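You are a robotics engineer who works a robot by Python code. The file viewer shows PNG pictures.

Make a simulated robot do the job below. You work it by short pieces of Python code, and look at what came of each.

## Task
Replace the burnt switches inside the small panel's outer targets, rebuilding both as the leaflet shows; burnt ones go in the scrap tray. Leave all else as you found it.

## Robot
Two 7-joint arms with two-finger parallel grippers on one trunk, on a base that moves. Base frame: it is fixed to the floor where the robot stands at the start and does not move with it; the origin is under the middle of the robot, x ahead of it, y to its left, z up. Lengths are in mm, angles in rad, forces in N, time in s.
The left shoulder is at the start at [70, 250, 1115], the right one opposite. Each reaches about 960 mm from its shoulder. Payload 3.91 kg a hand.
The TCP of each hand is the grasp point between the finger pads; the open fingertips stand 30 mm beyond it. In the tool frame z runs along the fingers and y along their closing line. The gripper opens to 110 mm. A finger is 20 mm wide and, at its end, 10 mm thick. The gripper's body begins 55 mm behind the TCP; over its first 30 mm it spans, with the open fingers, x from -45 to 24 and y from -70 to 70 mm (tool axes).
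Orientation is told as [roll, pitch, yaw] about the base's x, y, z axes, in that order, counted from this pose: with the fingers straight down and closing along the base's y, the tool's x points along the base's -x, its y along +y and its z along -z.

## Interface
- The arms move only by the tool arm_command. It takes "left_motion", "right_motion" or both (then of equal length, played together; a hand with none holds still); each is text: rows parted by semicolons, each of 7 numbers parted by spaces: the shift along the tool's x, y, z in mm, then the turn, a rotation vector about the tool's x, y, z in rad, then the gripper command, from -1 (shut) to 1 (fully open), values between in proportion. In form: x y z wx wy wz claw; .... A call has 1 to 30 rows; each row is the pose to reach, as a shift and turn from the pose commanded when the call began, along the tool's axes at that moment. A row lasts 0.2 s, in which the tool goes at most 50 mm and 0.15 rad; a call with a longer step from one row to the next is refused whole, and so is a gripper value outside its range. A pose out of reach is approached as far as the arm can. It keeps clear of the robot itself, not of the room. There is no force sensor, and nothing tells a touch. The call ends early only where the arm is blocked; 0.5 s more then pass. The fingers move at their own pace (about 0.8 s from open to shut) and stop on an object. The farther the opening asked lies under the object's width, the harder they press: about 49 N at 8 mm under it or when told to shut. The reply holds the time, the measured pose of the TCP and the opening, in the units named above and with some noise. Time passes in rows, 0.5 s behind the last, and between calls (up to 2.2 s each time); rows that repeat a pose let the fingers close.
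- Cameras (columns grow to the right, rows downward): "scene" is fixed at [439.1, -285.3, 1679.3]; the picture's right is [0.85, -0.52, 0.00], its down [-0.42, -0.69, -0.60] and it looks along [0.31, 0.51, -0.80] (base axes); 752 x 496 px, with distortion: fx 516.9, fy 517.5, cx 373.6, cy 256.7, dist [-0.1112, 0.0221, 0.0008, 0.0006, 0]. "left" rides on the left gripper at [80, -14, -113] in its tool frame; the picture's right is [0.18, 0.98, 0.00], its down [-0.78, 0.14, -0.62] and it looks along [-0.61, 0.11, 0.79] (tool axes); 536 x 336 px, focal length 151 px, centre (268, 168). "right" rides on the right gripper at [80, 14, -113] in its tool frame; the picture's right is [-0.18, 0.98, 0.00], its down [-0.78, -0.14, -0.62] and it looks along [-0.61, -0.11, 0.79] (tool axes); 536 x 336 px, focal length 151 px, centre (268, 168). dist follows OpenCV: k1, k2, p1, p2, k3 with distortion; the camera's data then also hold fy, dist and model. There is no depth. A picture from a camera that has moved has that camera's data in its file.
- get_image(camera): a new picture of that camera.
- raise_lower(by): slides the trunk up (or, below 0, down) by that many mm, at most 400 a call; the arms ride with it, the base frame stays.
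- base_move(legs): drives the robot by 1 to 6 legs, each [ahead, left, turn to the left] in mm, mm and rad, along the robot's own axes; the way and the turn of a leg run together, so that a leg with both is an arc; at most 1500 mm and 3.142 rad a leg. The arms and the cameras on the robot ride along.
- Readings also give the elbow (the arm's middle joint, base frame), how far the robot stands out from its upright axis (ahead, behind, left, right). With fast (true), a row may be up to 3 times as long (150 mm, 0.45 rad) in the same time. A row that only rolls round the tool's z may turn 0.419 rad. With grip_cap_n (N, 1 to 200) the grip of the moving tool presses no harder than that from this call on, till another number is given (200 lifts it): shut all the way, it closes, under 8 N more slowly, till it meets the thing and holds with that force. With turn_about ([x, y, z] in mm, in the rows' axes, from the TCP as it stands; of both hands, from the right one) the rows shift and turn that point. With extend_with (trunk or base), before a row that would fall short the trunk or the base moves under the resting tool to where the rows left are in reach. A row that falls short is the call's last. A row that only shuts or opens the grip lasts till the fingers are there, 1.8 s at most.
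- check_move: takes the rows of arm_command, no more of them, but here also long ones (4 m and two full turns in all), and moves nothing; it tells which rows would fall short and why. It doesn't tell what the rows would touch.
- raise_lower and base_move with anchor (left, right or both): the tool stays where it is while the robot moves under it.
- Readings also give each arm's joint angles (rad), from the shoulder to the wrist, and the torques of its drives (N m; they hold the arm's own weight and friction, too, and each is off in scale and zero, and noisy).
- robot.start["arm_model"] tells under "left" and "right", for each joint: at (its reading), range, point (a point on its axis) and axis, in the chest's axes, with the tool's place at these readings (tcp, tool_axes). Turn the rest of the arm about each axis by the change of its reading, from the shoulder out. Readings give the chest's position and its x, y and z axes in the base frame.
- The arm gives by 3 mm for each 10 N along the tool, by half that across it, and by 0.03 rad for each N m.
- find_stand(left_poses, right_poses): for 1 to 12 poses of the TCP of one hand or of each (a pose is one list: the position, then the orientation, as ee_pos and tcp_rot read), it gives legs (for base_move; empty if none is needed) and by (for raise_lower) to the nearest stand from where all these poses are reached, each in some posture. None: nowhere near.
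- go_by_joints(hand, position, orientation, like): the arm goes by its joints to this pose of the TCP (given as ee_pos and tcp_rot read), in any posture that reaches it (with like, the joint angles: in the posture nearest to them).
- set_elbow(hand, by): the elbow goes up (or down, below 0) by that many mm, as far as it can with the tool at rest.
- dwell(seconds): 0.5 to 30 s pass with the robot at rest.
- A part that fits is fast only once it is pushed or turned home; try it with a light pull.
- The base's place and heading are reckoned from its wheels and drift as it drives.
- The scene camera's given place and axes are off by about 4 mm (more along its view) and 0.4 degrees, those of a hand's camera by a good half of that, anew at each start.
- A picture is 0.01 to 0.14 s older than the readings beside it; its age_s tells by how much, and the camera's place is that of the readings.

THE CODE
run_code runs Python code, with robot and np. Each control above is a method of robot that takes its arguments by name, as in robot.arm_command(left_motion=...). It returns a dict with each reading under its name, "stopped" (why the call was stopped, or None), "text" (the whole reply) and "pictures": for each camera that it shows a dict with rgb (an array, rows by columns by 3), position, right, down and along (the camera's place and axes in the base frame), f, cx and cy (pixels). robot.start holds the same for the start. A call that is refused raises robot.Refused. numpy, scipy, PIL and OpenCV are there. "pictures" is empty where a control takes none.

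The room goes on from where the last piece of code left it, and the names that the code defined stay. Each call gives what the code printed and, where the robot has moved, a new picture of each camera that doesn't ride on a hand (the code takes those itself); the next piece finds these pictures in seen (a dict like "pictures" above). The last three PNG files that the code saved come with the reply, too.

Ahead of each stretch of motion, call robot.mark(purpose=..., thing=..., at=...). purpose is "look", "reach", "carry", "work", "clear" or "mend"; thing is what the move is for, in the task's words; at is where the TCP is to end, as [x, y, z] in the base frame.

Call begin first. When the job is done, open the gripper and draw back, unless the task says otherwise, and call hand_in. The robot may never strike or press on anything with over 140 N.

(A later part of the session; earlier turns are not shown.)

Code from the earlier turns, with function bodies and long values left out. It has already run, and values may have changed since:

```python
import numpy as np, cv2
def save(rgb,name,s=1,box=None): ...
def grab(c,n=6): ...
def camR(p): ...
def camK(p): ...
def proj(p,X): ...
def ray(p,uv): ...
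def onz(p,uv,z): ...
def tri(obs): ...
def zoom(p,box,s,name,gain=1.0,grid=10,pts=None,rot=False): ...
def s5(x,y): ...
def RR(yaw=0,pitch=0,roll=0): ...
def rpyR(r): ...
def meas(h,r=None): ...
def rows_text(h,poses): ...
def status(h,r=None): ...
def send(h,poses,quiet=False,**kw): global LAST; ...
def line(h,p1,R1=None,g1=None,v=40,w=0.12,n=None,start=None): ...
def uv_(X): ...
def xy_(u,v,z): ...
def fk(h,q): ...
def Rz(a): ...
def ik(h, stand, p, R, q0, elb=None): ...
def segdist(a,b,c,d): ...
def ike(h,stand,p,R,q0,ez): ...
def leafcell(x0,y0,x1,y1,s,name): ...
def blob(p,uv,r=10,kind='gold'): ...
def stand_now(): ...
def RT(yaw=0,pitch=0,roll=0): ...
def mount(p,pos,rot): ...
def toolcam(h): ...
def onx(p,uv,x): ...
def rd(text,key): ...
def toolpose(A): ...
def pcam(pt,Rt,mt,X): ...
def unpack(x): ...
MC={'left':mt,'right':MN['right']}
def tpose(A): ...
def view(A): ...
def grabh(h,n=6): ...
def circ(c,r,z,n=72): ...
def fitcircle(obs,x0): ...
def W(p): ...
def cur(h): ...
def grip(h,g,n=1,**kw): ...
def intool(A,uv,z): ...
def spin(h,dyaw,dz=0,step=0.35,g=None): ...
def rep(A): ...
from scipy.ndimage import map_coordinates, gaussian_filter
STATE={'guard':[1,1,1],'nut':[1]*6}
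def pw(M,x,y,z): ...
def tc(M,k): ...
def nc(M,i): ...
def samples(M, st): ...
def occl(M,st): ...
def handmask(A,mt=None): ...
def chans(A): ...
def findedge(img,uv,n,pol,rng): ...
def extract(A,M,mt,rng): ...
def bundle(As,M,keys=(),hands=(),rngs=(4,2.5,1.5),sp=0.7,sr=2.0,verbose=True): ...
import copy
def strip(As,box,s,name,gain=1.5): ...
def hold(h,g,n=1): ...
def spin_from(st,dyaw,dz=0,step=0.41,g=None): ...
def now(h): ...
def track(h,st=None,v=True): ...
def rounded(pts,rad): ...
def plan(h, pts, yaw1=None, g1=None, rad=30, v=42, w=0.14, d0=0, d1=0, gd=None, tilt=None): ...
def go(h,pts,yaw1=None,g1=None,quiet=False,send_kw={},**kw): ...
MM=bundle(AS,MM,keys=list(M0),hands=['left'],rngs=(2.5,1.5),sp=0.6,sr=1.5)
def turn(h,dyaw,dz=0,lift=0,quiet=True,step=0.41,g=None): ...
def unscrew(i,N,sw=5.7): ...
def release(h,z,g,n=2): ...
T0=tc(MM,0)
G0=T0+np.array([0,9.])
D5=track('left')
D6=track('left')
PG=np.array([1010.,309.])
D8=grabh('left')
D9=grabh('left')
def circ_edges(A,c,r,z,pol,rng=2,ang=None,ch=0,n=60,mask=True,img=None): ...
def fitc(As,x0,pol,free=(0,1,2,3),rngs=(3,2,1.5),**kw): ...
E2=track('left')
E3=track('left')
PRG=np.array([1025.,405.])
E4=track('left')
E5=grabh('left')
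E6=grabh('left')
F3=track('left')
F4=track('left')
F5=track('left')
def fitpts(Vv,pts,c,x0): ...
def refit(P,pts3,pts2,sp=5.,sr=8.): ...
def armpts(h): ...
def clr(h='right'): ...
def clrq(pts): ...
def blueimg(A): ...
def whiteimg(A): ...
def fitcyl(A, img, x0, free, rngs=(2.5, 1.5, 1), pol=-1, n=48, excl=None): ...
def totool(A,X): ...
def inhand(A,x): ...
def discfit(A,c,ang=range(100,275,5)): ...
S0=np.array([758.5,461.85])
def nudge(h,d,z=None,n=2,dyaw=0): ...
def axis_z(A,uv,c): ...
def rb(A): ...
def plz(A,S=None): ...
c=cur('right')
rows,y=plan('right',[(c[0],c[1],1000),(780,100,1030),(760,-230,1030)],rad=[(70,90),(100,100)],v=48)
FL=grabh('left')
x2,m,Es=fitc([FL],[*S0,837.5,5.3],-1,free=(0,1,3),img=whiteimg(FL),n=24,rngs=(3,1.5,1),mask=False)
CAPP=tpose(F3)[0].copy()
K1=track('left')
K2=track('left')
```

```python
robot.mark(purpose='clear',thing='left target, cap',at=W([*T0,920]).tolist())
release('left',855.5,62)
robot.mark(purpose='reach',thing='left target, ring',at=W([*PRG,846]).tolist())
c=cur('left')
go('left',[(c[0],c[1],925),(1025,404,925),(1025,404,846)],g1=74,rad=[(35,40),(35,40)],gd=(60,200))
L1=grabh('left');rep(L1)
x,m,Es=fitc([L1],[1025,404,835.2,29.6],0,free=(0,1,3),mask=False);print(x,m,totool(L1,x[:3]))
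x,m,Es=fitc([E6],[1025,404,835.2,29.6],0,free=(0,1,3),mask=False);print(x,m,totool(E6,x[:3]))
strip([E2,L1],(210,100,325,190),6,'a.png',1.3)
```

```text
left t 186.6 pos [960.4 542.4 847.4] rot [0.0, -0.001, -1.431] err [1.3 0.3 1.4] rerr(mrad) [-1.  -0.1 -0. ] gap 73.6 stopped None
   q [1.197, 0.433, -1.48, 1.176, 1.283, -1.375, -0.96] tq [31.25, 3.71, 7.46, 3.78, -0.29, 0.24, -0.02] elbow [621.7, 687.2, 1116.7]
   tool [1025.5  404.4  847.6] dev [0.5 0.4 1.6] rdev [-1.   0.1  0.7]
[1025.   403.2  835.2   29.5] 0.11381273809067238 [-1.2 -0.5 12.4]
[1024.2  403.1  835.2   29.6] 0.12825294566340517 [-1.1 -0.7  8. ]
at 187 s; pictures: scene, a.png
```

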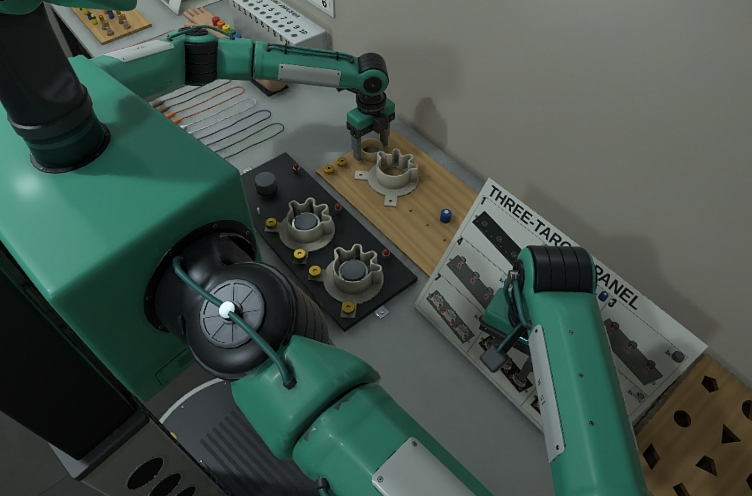

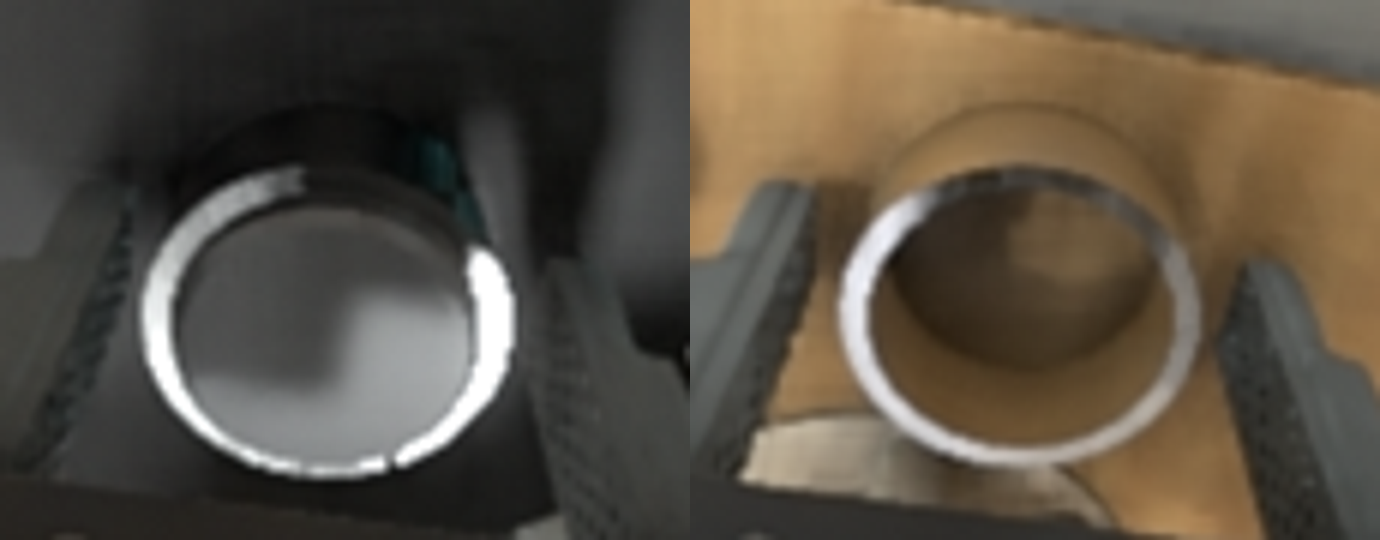

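```python
grip('left',0,quiet=True)
L2=grabh('left');rep(L2)
def fit_tool(A,x0,pol,**kw):
    # circle fixed in the hand: x0=(x,y,z,r) in tool axes, z given
    p,R=tpose(A);X=p+R@np.array(x0[:3],float)
    x,m,Es=fitc([A],[*X,x0[3]],pol,free=(0,1,3),mask=False,**kw);return np.r_[totool(A,x[:3]),x[3]],m,Es[0]
np.set_printoptions(precision=2)
print('now',fit_tool(L2,[-1.2,-0.3,12.4,29.5],0)[:2])
print('orig',fit_tool(E5,[-0.5,-0.3,9.7,29.5],0)[:2],fit_tool(E4,[-0.5,-0.3,9.7,29.5],0)[:2],totool(E3,[757,462.1,844.5]),totool(E2,[757,462.1,839.5]))
np.set_printoptions(precision=1)
robot.mark(purpose='carry',thing='left target, ring',at=W([*T0,852]).tolist())
c=cur('left')
go('left',[(c[0],c[1],930),(756.5,460.5,930),(756.5,460.5,889)],yaw1=-3.85,rad=[(40,40),(30,40)],w=0.28,d0=50,d1=25)
L3=track('left')
print(fit_tool(L3,[-1.2,-0.3,12.4,29.5],0)[:2])
zoom(L3,(215,95,320,190),10,'a.png',1.6,pts=proj(view(L3),circ(T0,25,844.5,24)))
```

```text
tool [1024.9  404.2  847.9] dev [-0.1  0.2  1.9] rdev [0.4 2.1 0.6]
now (array([-0.67,  0.08, 12.4 , 29.36]), np.float64(0.15287043717811777))
orig (array([-0.15,  0.16,  9.7 , 29.36]), np.float64(0.1674336908336489)) (array([-0.33,  0.37,  9.7 , 29.8 ]), np.float64(0.18132933639844495)) [ 0.02 -0.81  9.71] [-0.46 -1.28  9.69]
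left t 190.6 pos [684.3 558.7 890. ] rot [-0.002, 0.0, 2.572] err [-1.1 -2.2  1. ] rerr(mrad) [ 1.7 -1.1 -0.2] gap 56.6 stopped None
   q [1.239, 1.03, -1.691, 2.157, 1.192, -1.335, -2.817] tq [18.19, 7.47, 6.86, 4.97, -0.16, 0.28, 0.05] elbow [441.8, 830.2, 1172.8]
n 188 mad 0.10 tool [754.2 459.2 890. ] dev [-2.3 -1.3  1. ] rdev [ 0.2 -1.   0.2] dp [ 0.1  0.5 -0.2] sd [0.2 0.2 0.1]
(array([-0.8,  0.2, 12.4, 29.7]), np.float64(0.14083473376574318))
at 191 s; pictures: scene, a.png
```

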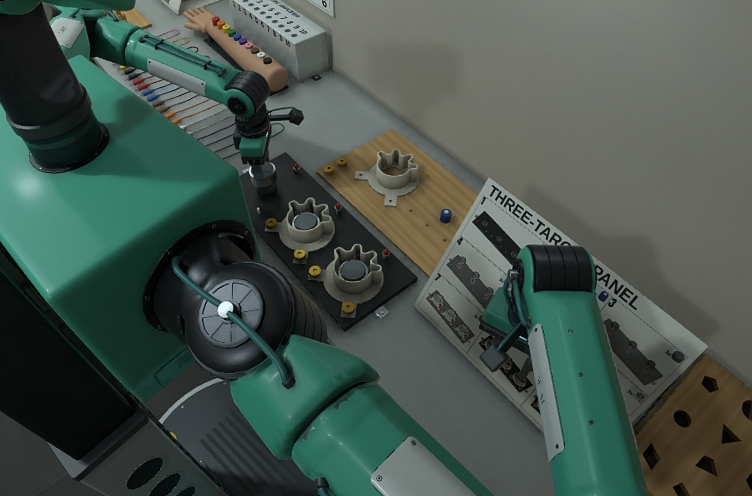

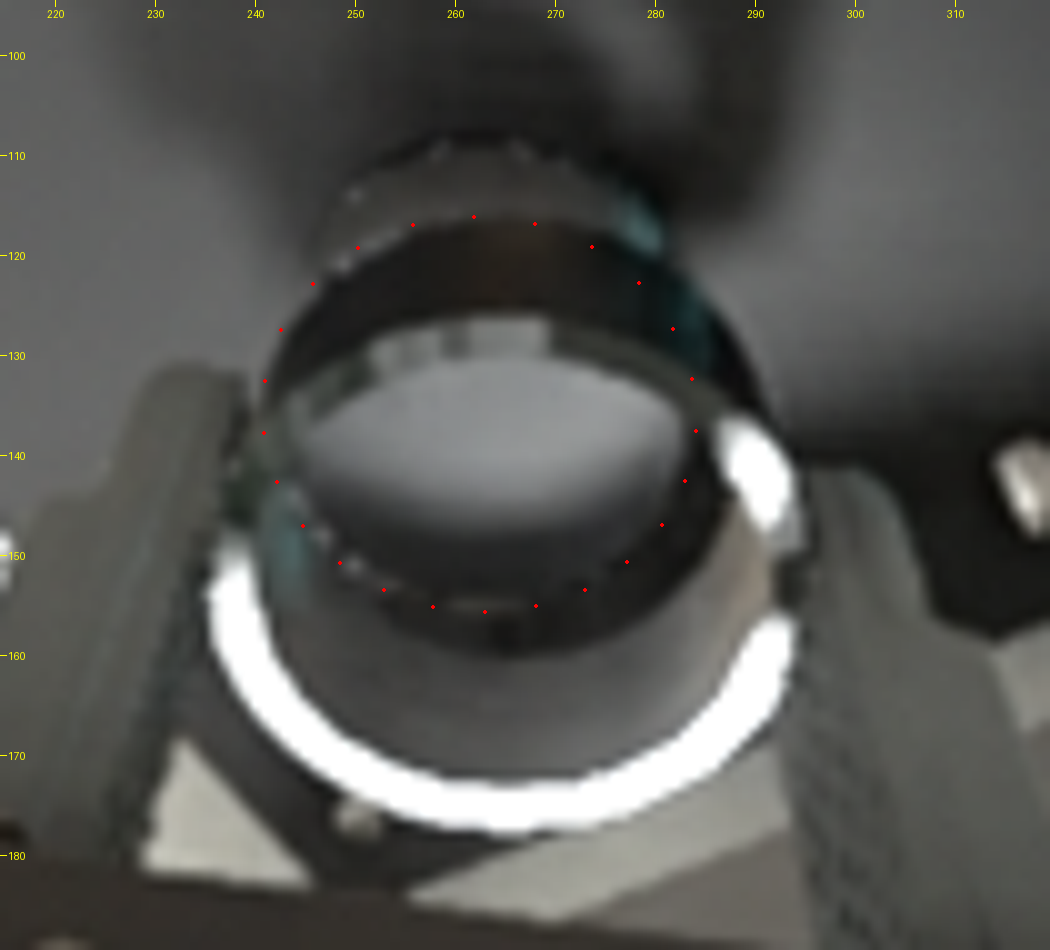

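```python
def align(h,inh,tgt,z,tol=0.55,it=3,gain=0.9,A=None):
    for k in range(it+1):
        if A is None: A=track(h,v=False)
        e=np.array(tgt)-inhand(A,inh)[:2];print('   off',e.round(2),'z',inhand(A,inh)[2].round(1))
        if np.linalg.norm(e)<tol or k==it: return A
        nudge(h,e*gain,z,n=1 if np.linalg.norm(e)<2 else 2);A=None
RIN=np.array([-0.75,0.15,39.1]);RC=np.array([757.0,461.8])
L4=align('left',RIN,RC,886,A=L3)
zoom(L4,(215,95,320,190),8,'a.png',1.6,pts=proj(view(L4),circ(RC,25,844.5,24)))
e=RC-inhand(L4,RIN)[:2]
nudge('left',e*0.7,878,n=3)
L5=track('left');print(inhand(L5,RIN));status('left')
zoom(L5,(215,95,320,190),8,'b.png',1.6)
```

```text
off [3.5 2.2] z 850.9
   off [-0.8 -2.1] z 847.9
   off [-1.4  0.4] z 847.3
   off [0.1 0.3] z 847.6
n 166 mad 0.09 tool [757.5 461.8 879.2] dev [-0.3  0.6  1.2] rdev [-0.2 -0.3  0.8] dp [0.5 0.1 0.6] sd [0.2 0.2 0.1]
[756.8 462.1 840.1]
left t 193.6 pos [685.9 561.1 879. ] rot [-0.002, 0.0, 2.572] err [-0.7 -0.6  1. ] rerr(mrad) [ 1.7 -1.1 -0.2] gap 56.6 stopped None
   q [1.222, 1.023, -1.696, 2.131, 1.178, -1.318, -2.827] tq [18.11, 7.91, 6.63, 5.16, -0.01, 0.28, -0.02] elbow [439.5, 826.2, 1171.9]
at 194 s; pictures: scene, a.png, b.png
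```

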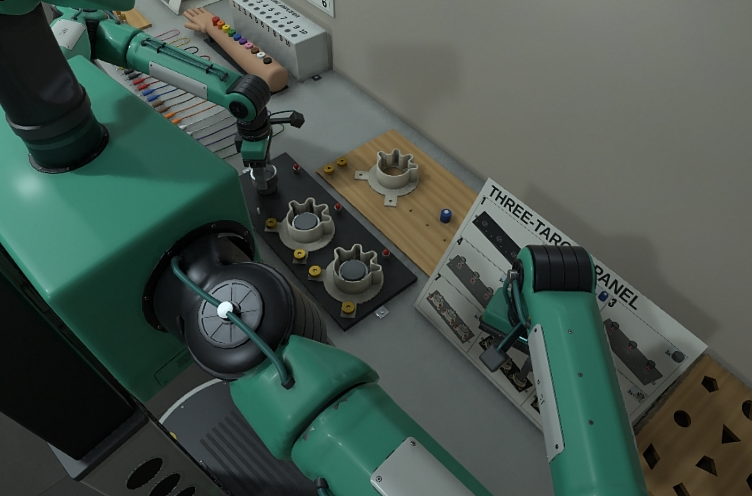

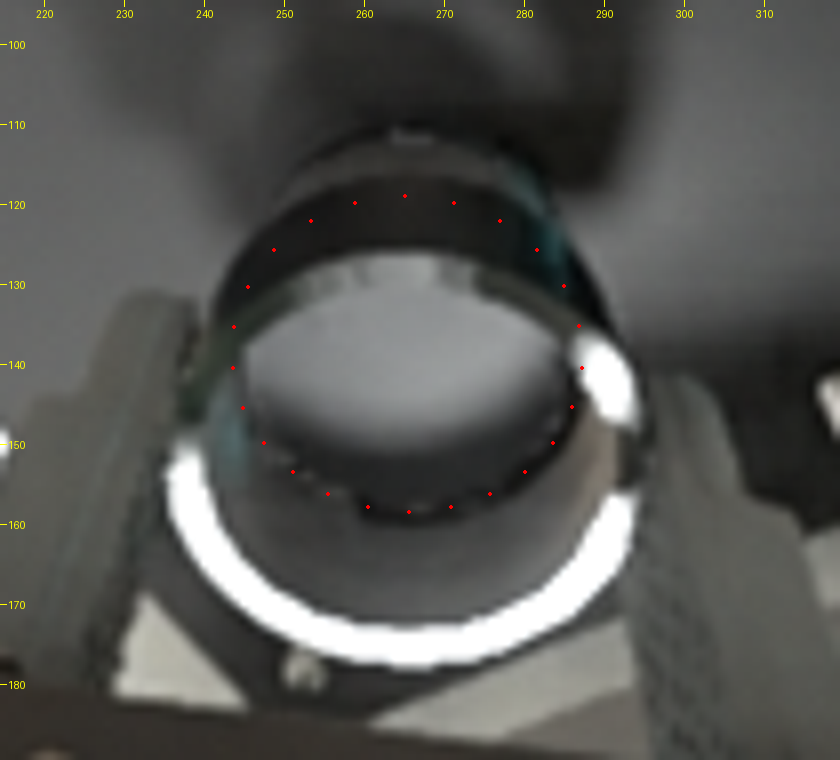

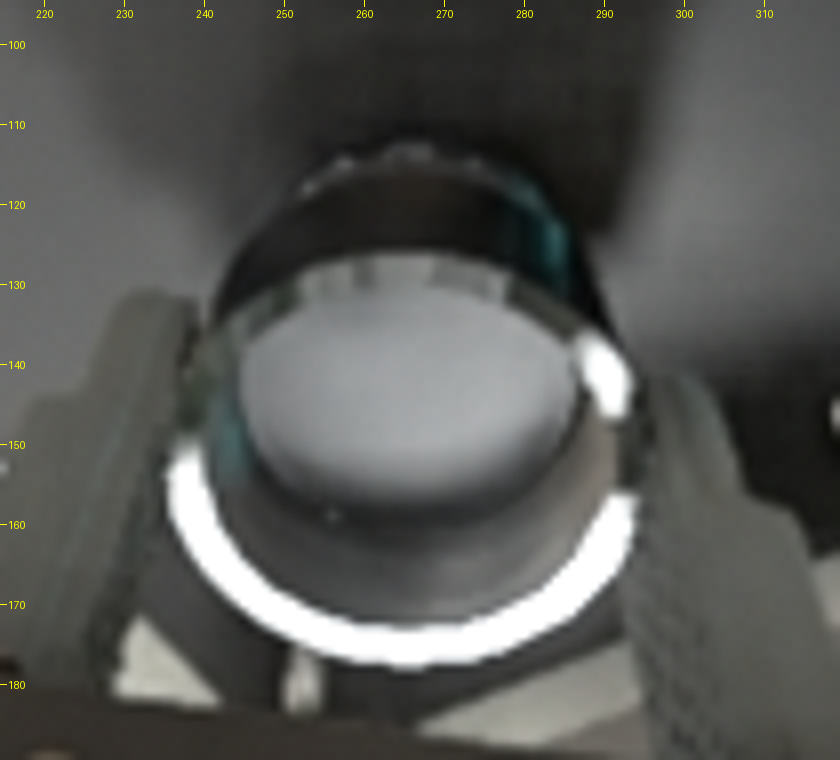

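```python
robot.mark(purpose='work',thing='left target, ring',at=W([*T0,852]).tolist())
nudge('left',(0,0),846.5,n=7)
L6=track('left');print(inhand(L6,RIN));status('left')
print(fit_tool(L6,[-0.8,0.1,12.4,29.5],0)[:2])
strip([E2,L6],(210,100,325,190),6,'a.png',1.3)
```

```text
n 129 mad 0.07 tool [757.5 462.  851.8] dev [-0.2  0.8  5.3] rdev [-0.3 -2.2 -0.7] dp [-0.7  0.6  0.6] sd [0.1 0.2 0.1]
[756.9 462.3 812.7]
left t 195.2 pos [687.5 562.1 851.1] rot [-0.002, 0.003, 2.569] err [0.9 0.4 4.6] rerr(mrad) [ 0.1 -3.6 -3.2] gap 56.6 stopped None
   q [1.176, 1.004, -1.714, 2.089, 1.133, -1.272, -2.834] tq [13.46, 8.65, 3.98, 2.95, -0.35, 0.42, 0.0] elbow [446.0, 825.0, 1159.2]
(array([-0.9,  0.3, 12.4, 29.9]), np.float64(0.16076523049498448))
at 195 s; pictures: scene, a.png
```

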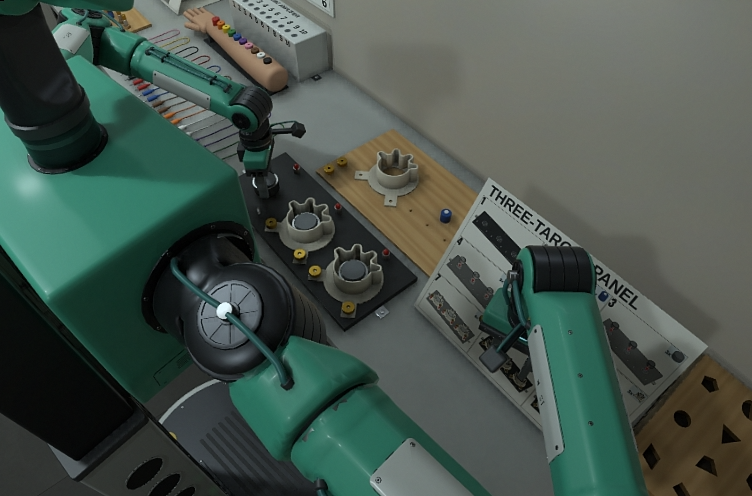

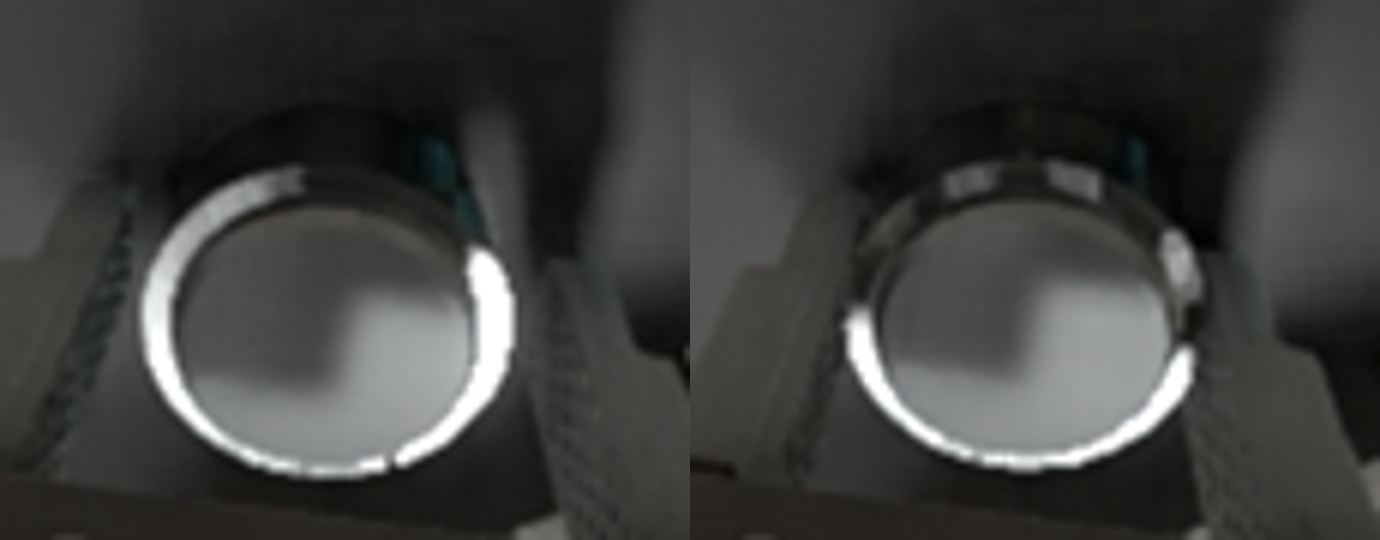

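```python
robot.mark(purpose='clear',thing='left target, ring',at=W([*T0,930]).tolist())
release('left',850.5,72)
robot.mark(purpose='reach',thing='left target, guard',at=W([*PG,855]).tolist())
c=cur('left')
go('left',[(c[0],c[1],935),(1010,309.7,935),(1010,309.7,895)],yaw1=-0.008,g1=110,rad=[(35,40),(25,40)],w=0.3,d0=35,d1=15,gd=(60,250))
M1=grabh('left');rep(M1)
go('left',[(1010,309.7,854.5)],v=22,quiet=True)
M2=grabh('left');rep(M2)
strip([D9,M2],(170,35,355,190),4,'a.png',1.2)
```

```text
left t 199.6 pos [958.4 445.1 893.8] rot [-0.001, 0.002, 0.133] err [ 1.1 -1.6 -1.2] rerr(mrad) [-1.3  1.9  2. ] gap 108.9 stopped None
   q [1.171, 0.316, -1.344, 1.281, 1.183, -1.548, 0.77] tq [30.99, 2.79, 7.57, 6.21, -0.19, 0.24, -0.05] elbow [648.0, 650.7, 1104.0]
   tool [1011.2  307.9  893.8] dev [ 1.2 -1.8 -1.2] rdev [-1.6  2.1  1.8]
   tool [1011.   309.7  852.9] dev [ 1.   0.  -1.6] rdev [-2.1  0.8 -1.2]
at 201 s; pictures: scene, a.png
```

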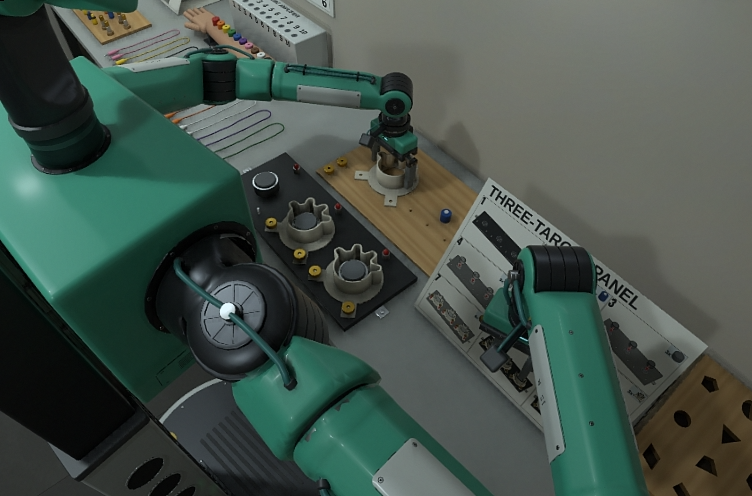

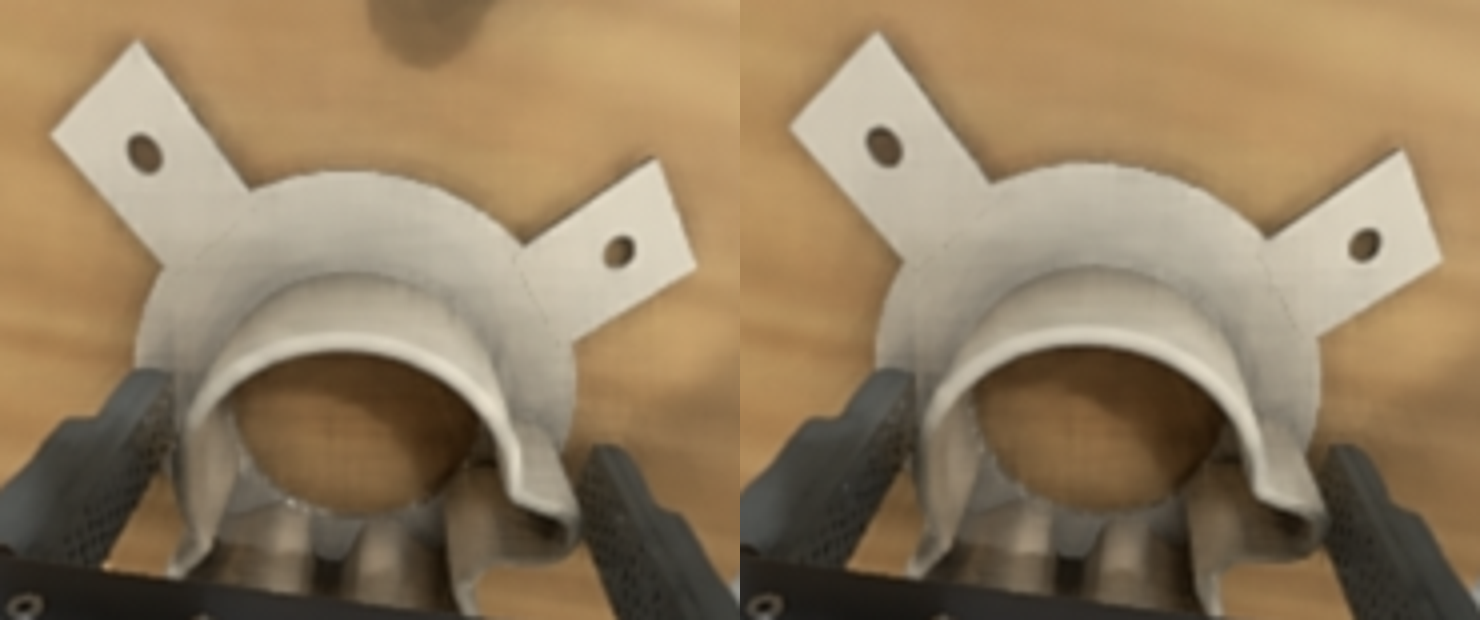

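```python
grip('left',0,quiet=True)
M3=grabh('left');rep(M3)
def holes(A,zt,guess):
    out=[]
    for g in guess:
        p,R=tpose(A);d=ray(view(A),[g])[0];o=view(A)['position'];dt=d@R;ot=(o-p)@R;X=ot+dt*(zt-ot[2])/dt[2]
        f,m,E=fit_tool(A,[*X,3.4],1,n=24,rngs=(2,1.5,1));out.append(f)
    return np.array(out)
np.set_printoptions(precision=2)
HZ=tpose(M3)[0][2]-813.35
print(HZ,holes(M3,HZ,[(205,71.5),(326,96)]))
H0=holes(D8,41.3,[(205,73.3),(323.5,97)]);print(H0)
print('studs in orig grasp',totool(D5,[*nc(MM,1),817.6]),totool(D5,[*nc(MM,0),817.6]))
print('orig holes in world',inhand(D5,H0[0,:3]),inhand(D5,H0[1,:3]),inhand(D6,H0[0,:3]),inhand(D6,H0[1,:3]))
np.set_printoptions(precision=1)
robot.mark(purpose='carry',thing='left target, guard',at=W([*G0,857]).tolist())
c=cur('left')
go('left',[(c[0],c[1],935),(G0[0]+2,G0[1]+.5,935),(G0[0]+2,G0[1]+.5,894)],rad=[(45,45),(25,40)])
M4=track('left')
zoom(M4,(170,30,360,190),7,'a.png',1.3)
```

```text
tool [1010.9  309.9  853.2] dev [ 0.9  0.2 -1.3] rdev [-1.   1.2  0.3]
39.810093743764014 [[ 56.49 -62.71  39.81   3.69]
 [ 56.71  46.43  39.81   3.58]]
[[ 54.4  -63.    41.3    3.65]
 [ 54.79  46.53  41.3    3.67]]
studs in orig grasp [ 55.46 -65.08  41.39] [56.2  45.34 41.33]
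orig holes in world [702.44 409.17 817.69] [703.69 518.69 817.63] [703.1  408.31 825.2 ] [704.32 517.83 825.33]
left t 204.5 pos [685.7 574.6 893.2] rot [0.0, 0.004, 0.13] err [-0.7  2.6 -0.8] rerr(mrad) [-0.5  4.  -1. ] gap 96.2 stopped None
   q [0.962, 1.045, -1.337, 2.14, 1.159, -1.48, 0.92] tq [18.34, 11.26, 7.05, 5.98, -0.03, 0.21, 0.02] elbow [410.5, 824.6, 1128.4]
n 173 mad 0.28 tool [759.9 472.6 893.8] dev [ 0.9  1.2 -0.2] rdev [-2.3  3.2 -4.6] dp [ 1.5 -0.7  0.4] sd [0.2 0.2 0.3]
at 204 s; pictures: scene, a.png
```

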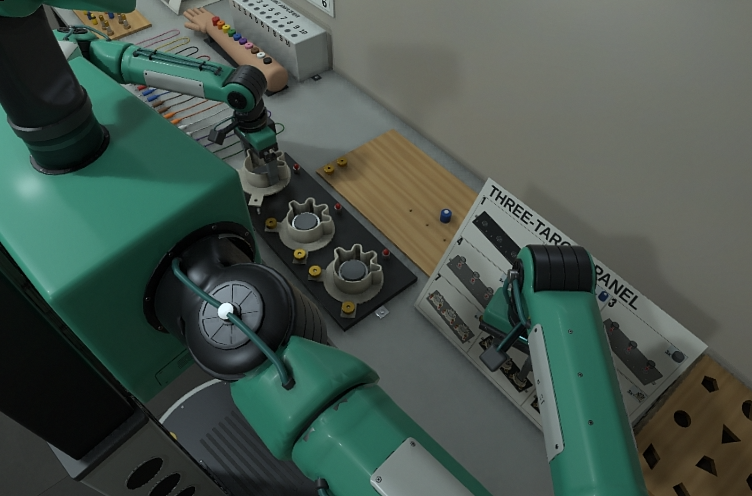

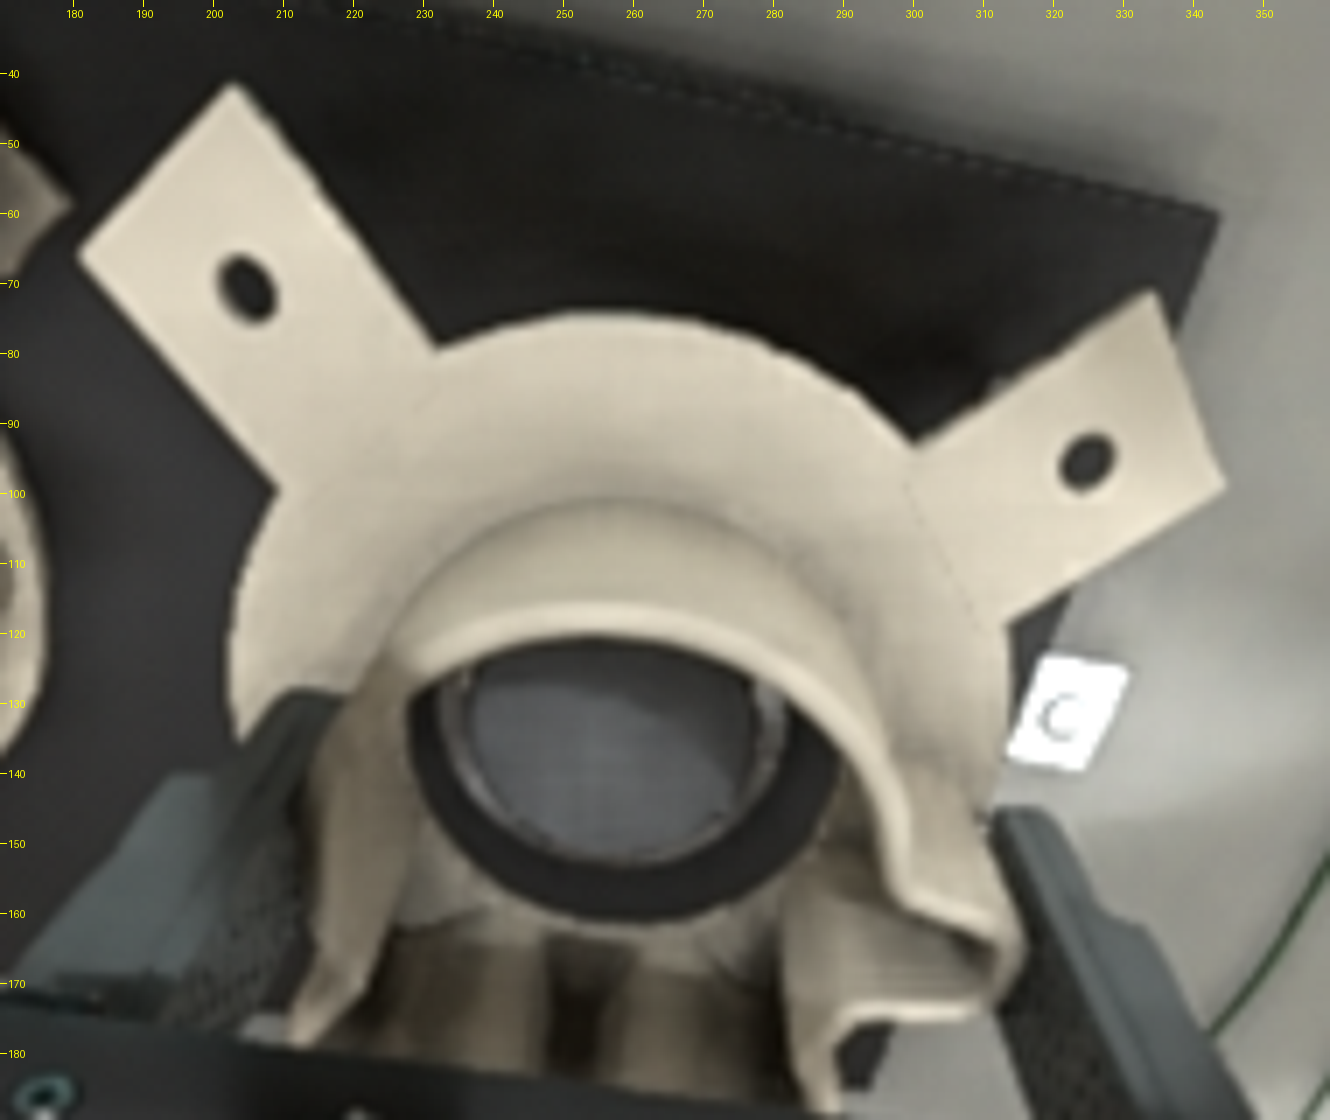

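```python
def guardpts(hs):
    m=hs[:,:2].mean(0);z=hs[0,2];c=m-np.array([55,0]);P=[]
    for a in np.linspace(0,2*np.pi,24): P+= [(c[0]+63*np.cos(a),c[1]+63*np.sin(a),z),(c[0]+60*np.cos(a),c[1]+60*np.sin(a),z-44)] if np.cos(a)<0.1 else [(c[0]+63*np.cos(a),c[1]+63*np.sin(a),z)]
    return P,[[(h[0]+22*np.cos(a),h[1]+22*np.sin(a),z) for a in np.arange(4)*np.pi/2]+[(c[0],c[1]+20,z),(c[0],c[1]-20,z),(c[0]+20,c[1],z)] for h in hs]
_hm=handmask
def handmask(A,mt=None):
    m=_hm(A,mt)
    if 'hs' in A:
        mt=mt or MC[A['hand']];P,T=guardpts(A['hs']);m2=np.zeros_like(m)
        for Q in [P]+T:
            uv=pcam(np.zeros(3),np.eye(3),mt,np.array(Q,float));cv2.fillConvexPoly(m2,cv2.convexHull(np.round(uv).astype(np.int32)),1)
        m|=cv2.dilate(m2,np.ones((5,5),np.uint8))
    return m
np.set_printoptions(precision=2)
H1_=holes(M4,40.3,[(204.7,70.7),(324.6,95.5)]);print(H1_,np.linalg.norm(H1_[0,:2]-H1_[1,:2]),np.linalg.norm(H0[0,:2]-H0[1,:2]))
D5['hs']=D6['hs']=H0;M4['hs']=H1_
bundle([D5,D6,M4],MM)
for A,Hh in((D5,H0),(D6,H0),(M4,H1_)): print(inhand(A,Hh[0,:3]),inhand(A,Hh[1,:3]))
print('stud tops in D5/D6',onz(view(D5),[(198.3,73.8),(325.5,99.5)],826.5),onz(view(D6),[(203.7,72.3),(324.3,97.3)],826.5))
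np.set_printoptions(precision=1)
zoom(D6,(0,0,536,220),3,'a.png',1.3,pts=D6['ex']['E'])
zoom(M4,(0,0,536,220),3,'b.png',1.3,pts=M4['ex']['E'])
```

```text
[[ 56.49 -62.82  40.3    3.42]
 [ 56.62  46.6   40.3    3.52]] 109.41992948393322 109.52512469733259
n 115 mad 0.16 tool [757.84 471.38 858.87] dev [ 0.13  1.21 -1.13] rdev [-0.87  1.45 -6.93] dp [ 0.43 -0.63 -0.08] sd [0.1  0.16 0.21]
n 128 mad 0.22 tool [758.48 470.44 866.47] dev [ 0.77  0.28 -0.53] rdev [ 0.77  1.53 -6.76] dp [ 0.75 -0.57  0.8 ] sd [0.12 0.16 0.21]
n 163 mad 0.26 tool [759.94 472.56 893.7 ] dev [ 0.93  1.2  -0.3 ] rdev [-2.61  3.33 -4.65] dp [ 1.56 -0.73  0.36] sd [0.15 0.19 0.3 ]
[702.44 409.17 817.7 ] [703.69 518.69 817.63]
[703.1  408.29 825.19] [704.33 517.81 825.29]
[702.51 410.38 853.74] [703.76 519.79 853.5 ]
stud tops in D5/D6 [[702.09 406.46 826.5 ]
 [703.54 517.71 826.5 ]] [[702.15 407.52 826.5 ]
 [703.95 517.94 826.5 ]]
at 204 s; pictures: a.png, b.png
```

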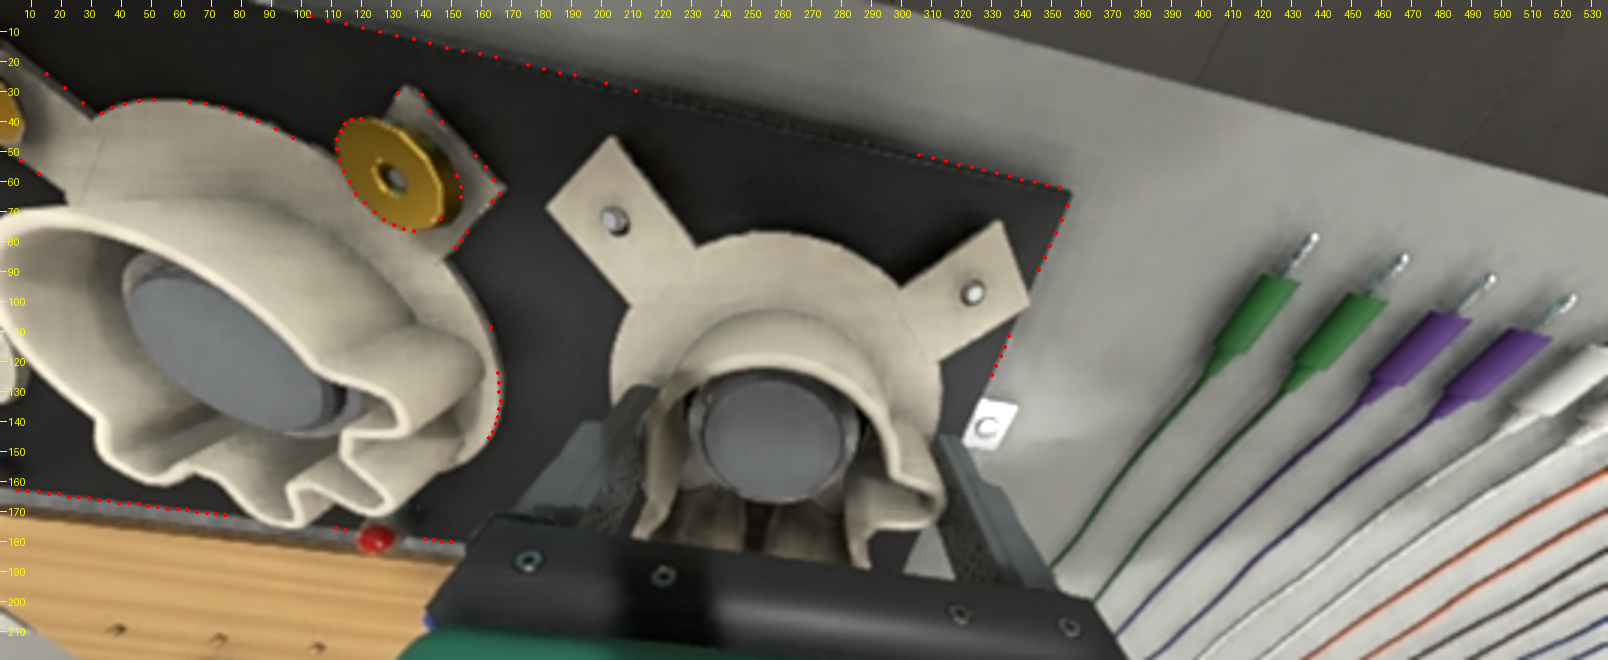

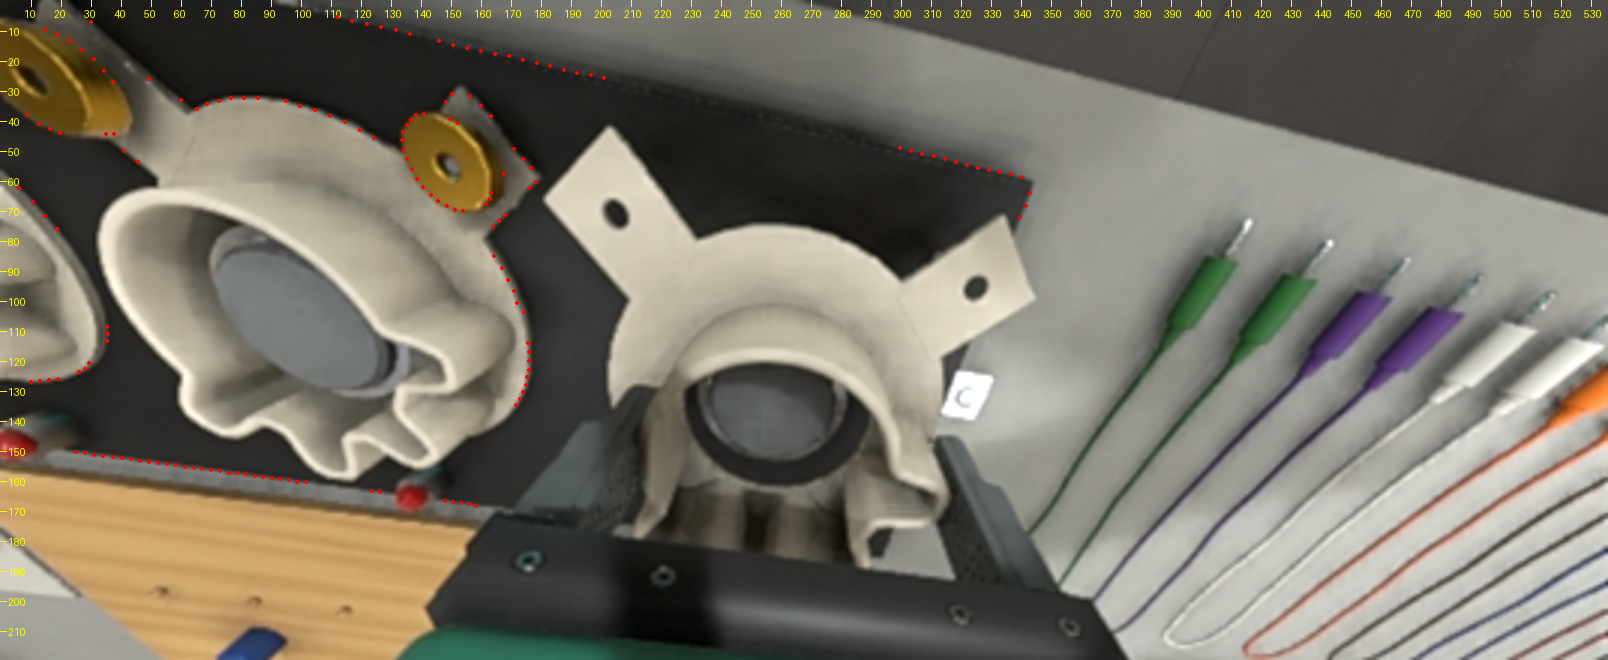

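```python
def trackg(Hh,v=False):
    A=grabh('left',4);A['st']=copy.deepcopy(STATE);A['hs']=Hh;bundle([A],MM,verbose=v);return A
def gerr(A,Hh,T):
    w=np.array([inhand(A,h[:3]) for h in Hh]);e=T-w[:,:2];d0=w[1,:2]-w[0,:2];d1=T[1]-T[0]
    dy=np.arctan2(d0[0]*d1[1]-d0[1]*d1[0],d0@d1);print('   hole errs',e.round(2).tolist(),'dyaw %.4f'%dy,'z',w[:,2].round(1));return e.mean(0),dy
HT0=np.array([[702.7,408.5],[704.0,518.1]])
nudge('left',(0.1,-1.1),874.5,n=4)
M5=trackg(H1_,True);gerr(M5,H1_,HT0)
zoom(M5,(170,30,360,190),7,'a.png',1.3)
```

```text
n 135 mad 0.25 tool [759.2 470.6 874.4] dev [ 0.1  0.3 -0.1] rdev [-1.3  3.7 -3.8] dp [ 1.6 -0.6  0.5] sd [0.1 0.2 0.2]
   hole errs [[0.88, 0.1], [1.02, 0.29]] dyaw -0.0012 z [834.4 834.3]
at 206 s; pictures: scene, a.png
```

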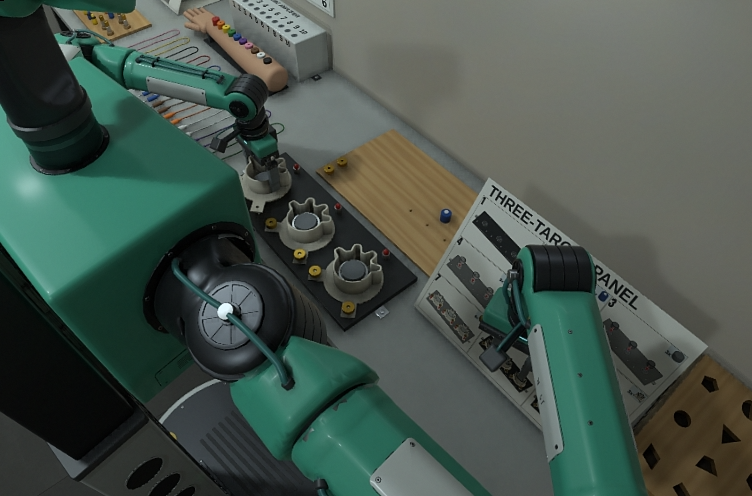

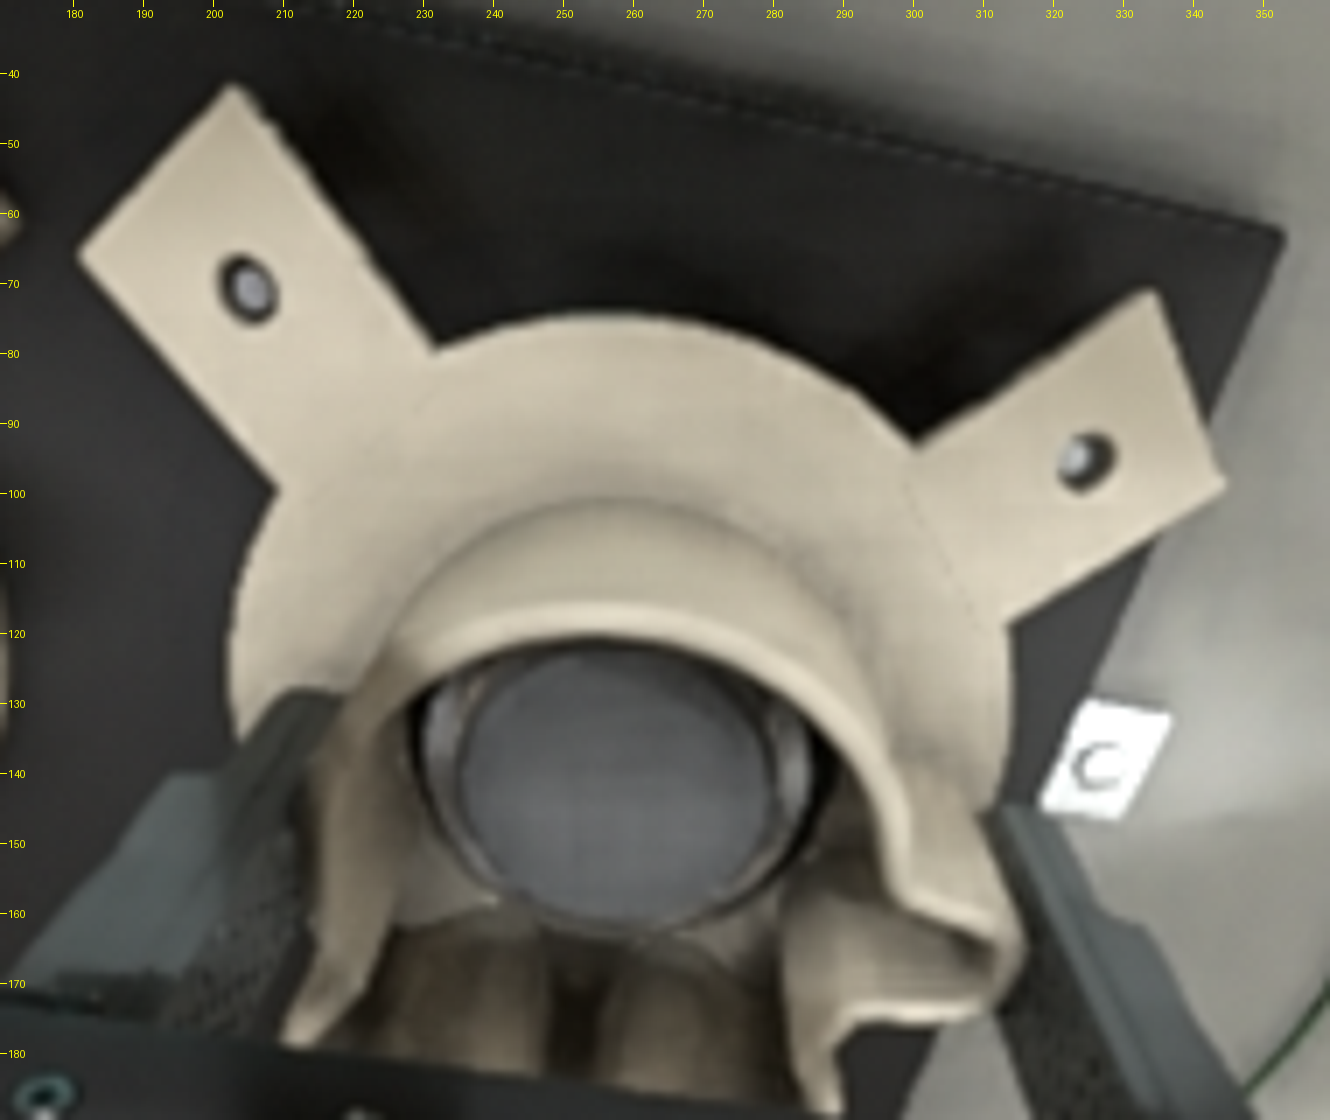

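```python
nudge('left',(0.5,0.1),867,n=3)
M6=trackg(H1_,True);gerr(M6,H1_,HT0)
if tpose(M6)[0][2]<868.5:
    robot.mark(purpose='work',thing='left target, guard',at=W([*G0,858]).tolist())
    nudge('left',(0,0),853.5,n=4)
    M7=trackg(H1_,True);gerr(M7,H1_,HT0);status('left')
    strip([D5,M7],(170,35,355,190),4,'a.png',1.2)
```

```text
n 123 mad 0.21 tool [760.8 469.7 866.7] dev [ 1.1 -0.6 -0.3] rdev [-1.7  2.7 -4.7] dp [ 1.1 -1.2  0.7] sd [0.1 0.2 0.2]
   hole errs [[-0.64, 0.92], [-0.6, 1.1]] dyaw -0.0003 z [826.6 826.5]
n 112 mad 0.15 tool [760.9 470.4 857.4] dev [1.2 0.1 3.9] rdev [-3.1  1.8 -3.2] dp [ 0.7 -0.1  0.9] sd [0.1 0.1 0.2]
   hole errs [[-0.87, 0.38], [-0.66, 0.57]] dyaw -0.0018 z [817.4 817.1]
left t 207.5 pos [687.2 572.  856.7] rot [-0.002, 0.002, 0.132] err [0.1 0.9 3.2] rerr(mrad) [-2.2  1.7  1. ] gap 96.2 stopped None
   q [0.906, 1.019, -1.363, 2.087, 1.094, -1.422, 0.909] tq [13.06, 11.13, 4.86, 3.45, -0.09, 0.45, -0.02] elbow [413.9, 814.0, 1109.9]
at 208 s; pictures: scene, a.png
```

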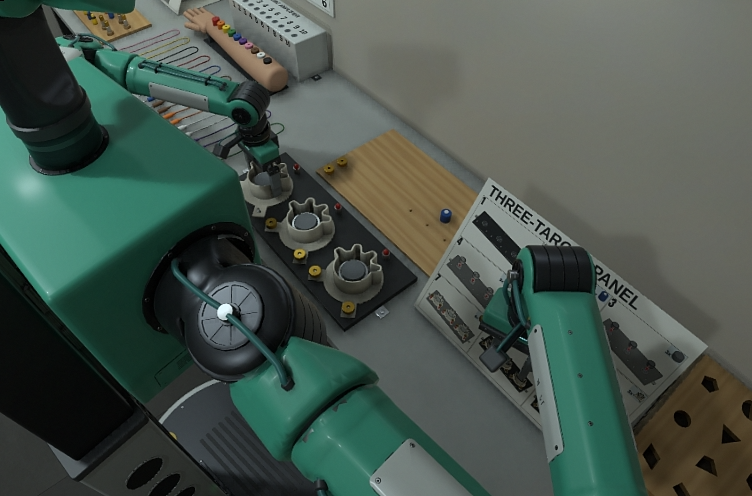

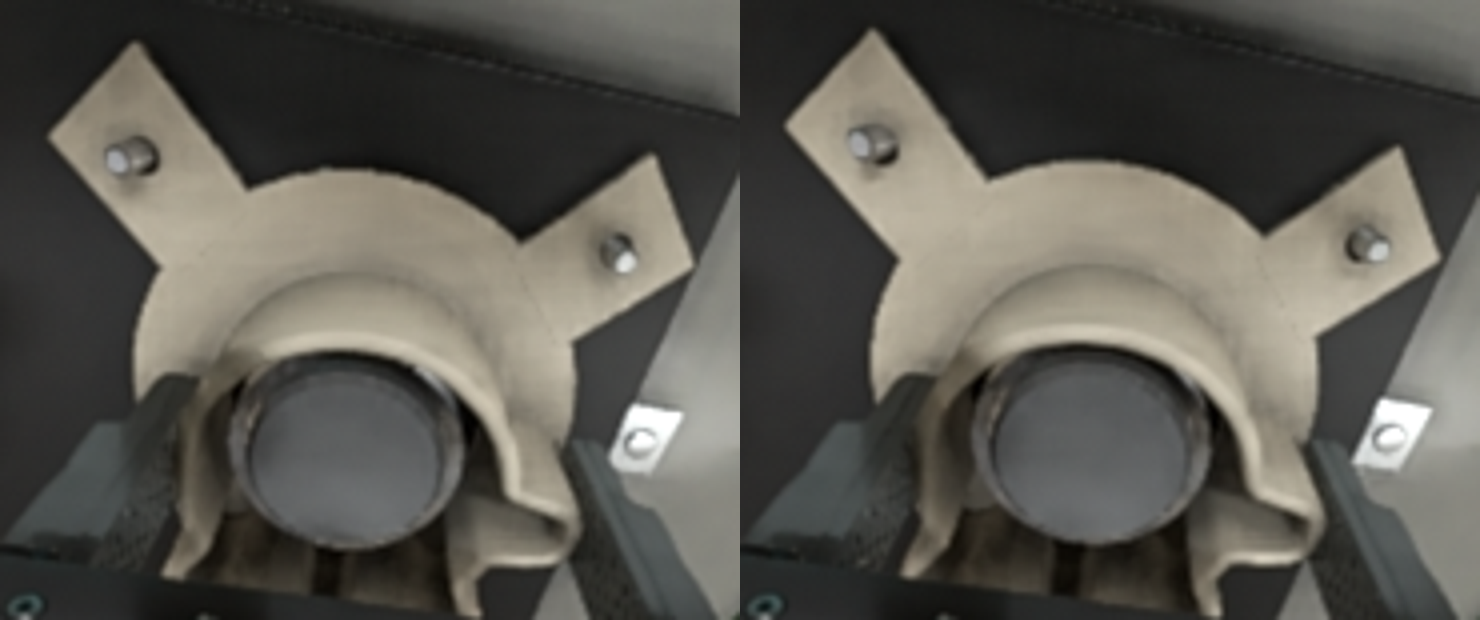

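```python
robot.mark(purpose='clear',thing='left target, guard',at=W([*G0,930]).tolist())
release('left',857,110)
STATE['guard'][0]=1
def goldimg(A): return gaussian_filter((A['rgb'][...,0]-A['rgb'][...,2])/(A['rgb'].sum(2)+30)*400,.5)
NP0=np.array([904.3,414.6])
robot.mark(purpose='reach',thing='left target, outer nut',at=W([*NP0,844]).tolist())
c=cur('left')
go('left',[(c[0],c[1],930),(*NP0,930),(*NP0,868)],yaw1=0.5,g1=36,rad=[(20,40),(40,40)],d0=50,gd=(60,170))
O1=track('left')
x,m,E=fitcyl(O1,goldimg(O1),[*NP0,823,814,11.6],(0,1));print(x,m)
zoom(O1,(215,95,320,190),8,'a.png',1.3,pts=E)
```

```text
left t 210.5 pos [839.6 537.  867.5] rot [-0.002, 0.004, 0.633] err [ 1.5  1.1 -0.5] rerr(mrad) [-4.  2. -6.] gap 35.4 stopped None
   q [1.014, 0.674, -1.295, 1.681, 1.14, -1.529, 1.302] tq [24.71, 7.02, 7.72, 6.01, -0.22, 0.11, 0.05] elbow [533.5, 753.0, 1084.5]
n 92 mad 0.05 tool [905.  414.6 867.9] dev [ 0.7 -0.  -0.1] rdev [-2.3  2.1 -4.6] dp [-0.5 -0.3  0. ] sd [0.1 0.5 0.5]
[903.8 414.9 823.  814.   11.6] 0.2784071342134755
at 210 s; pictures: scene, a.png
```

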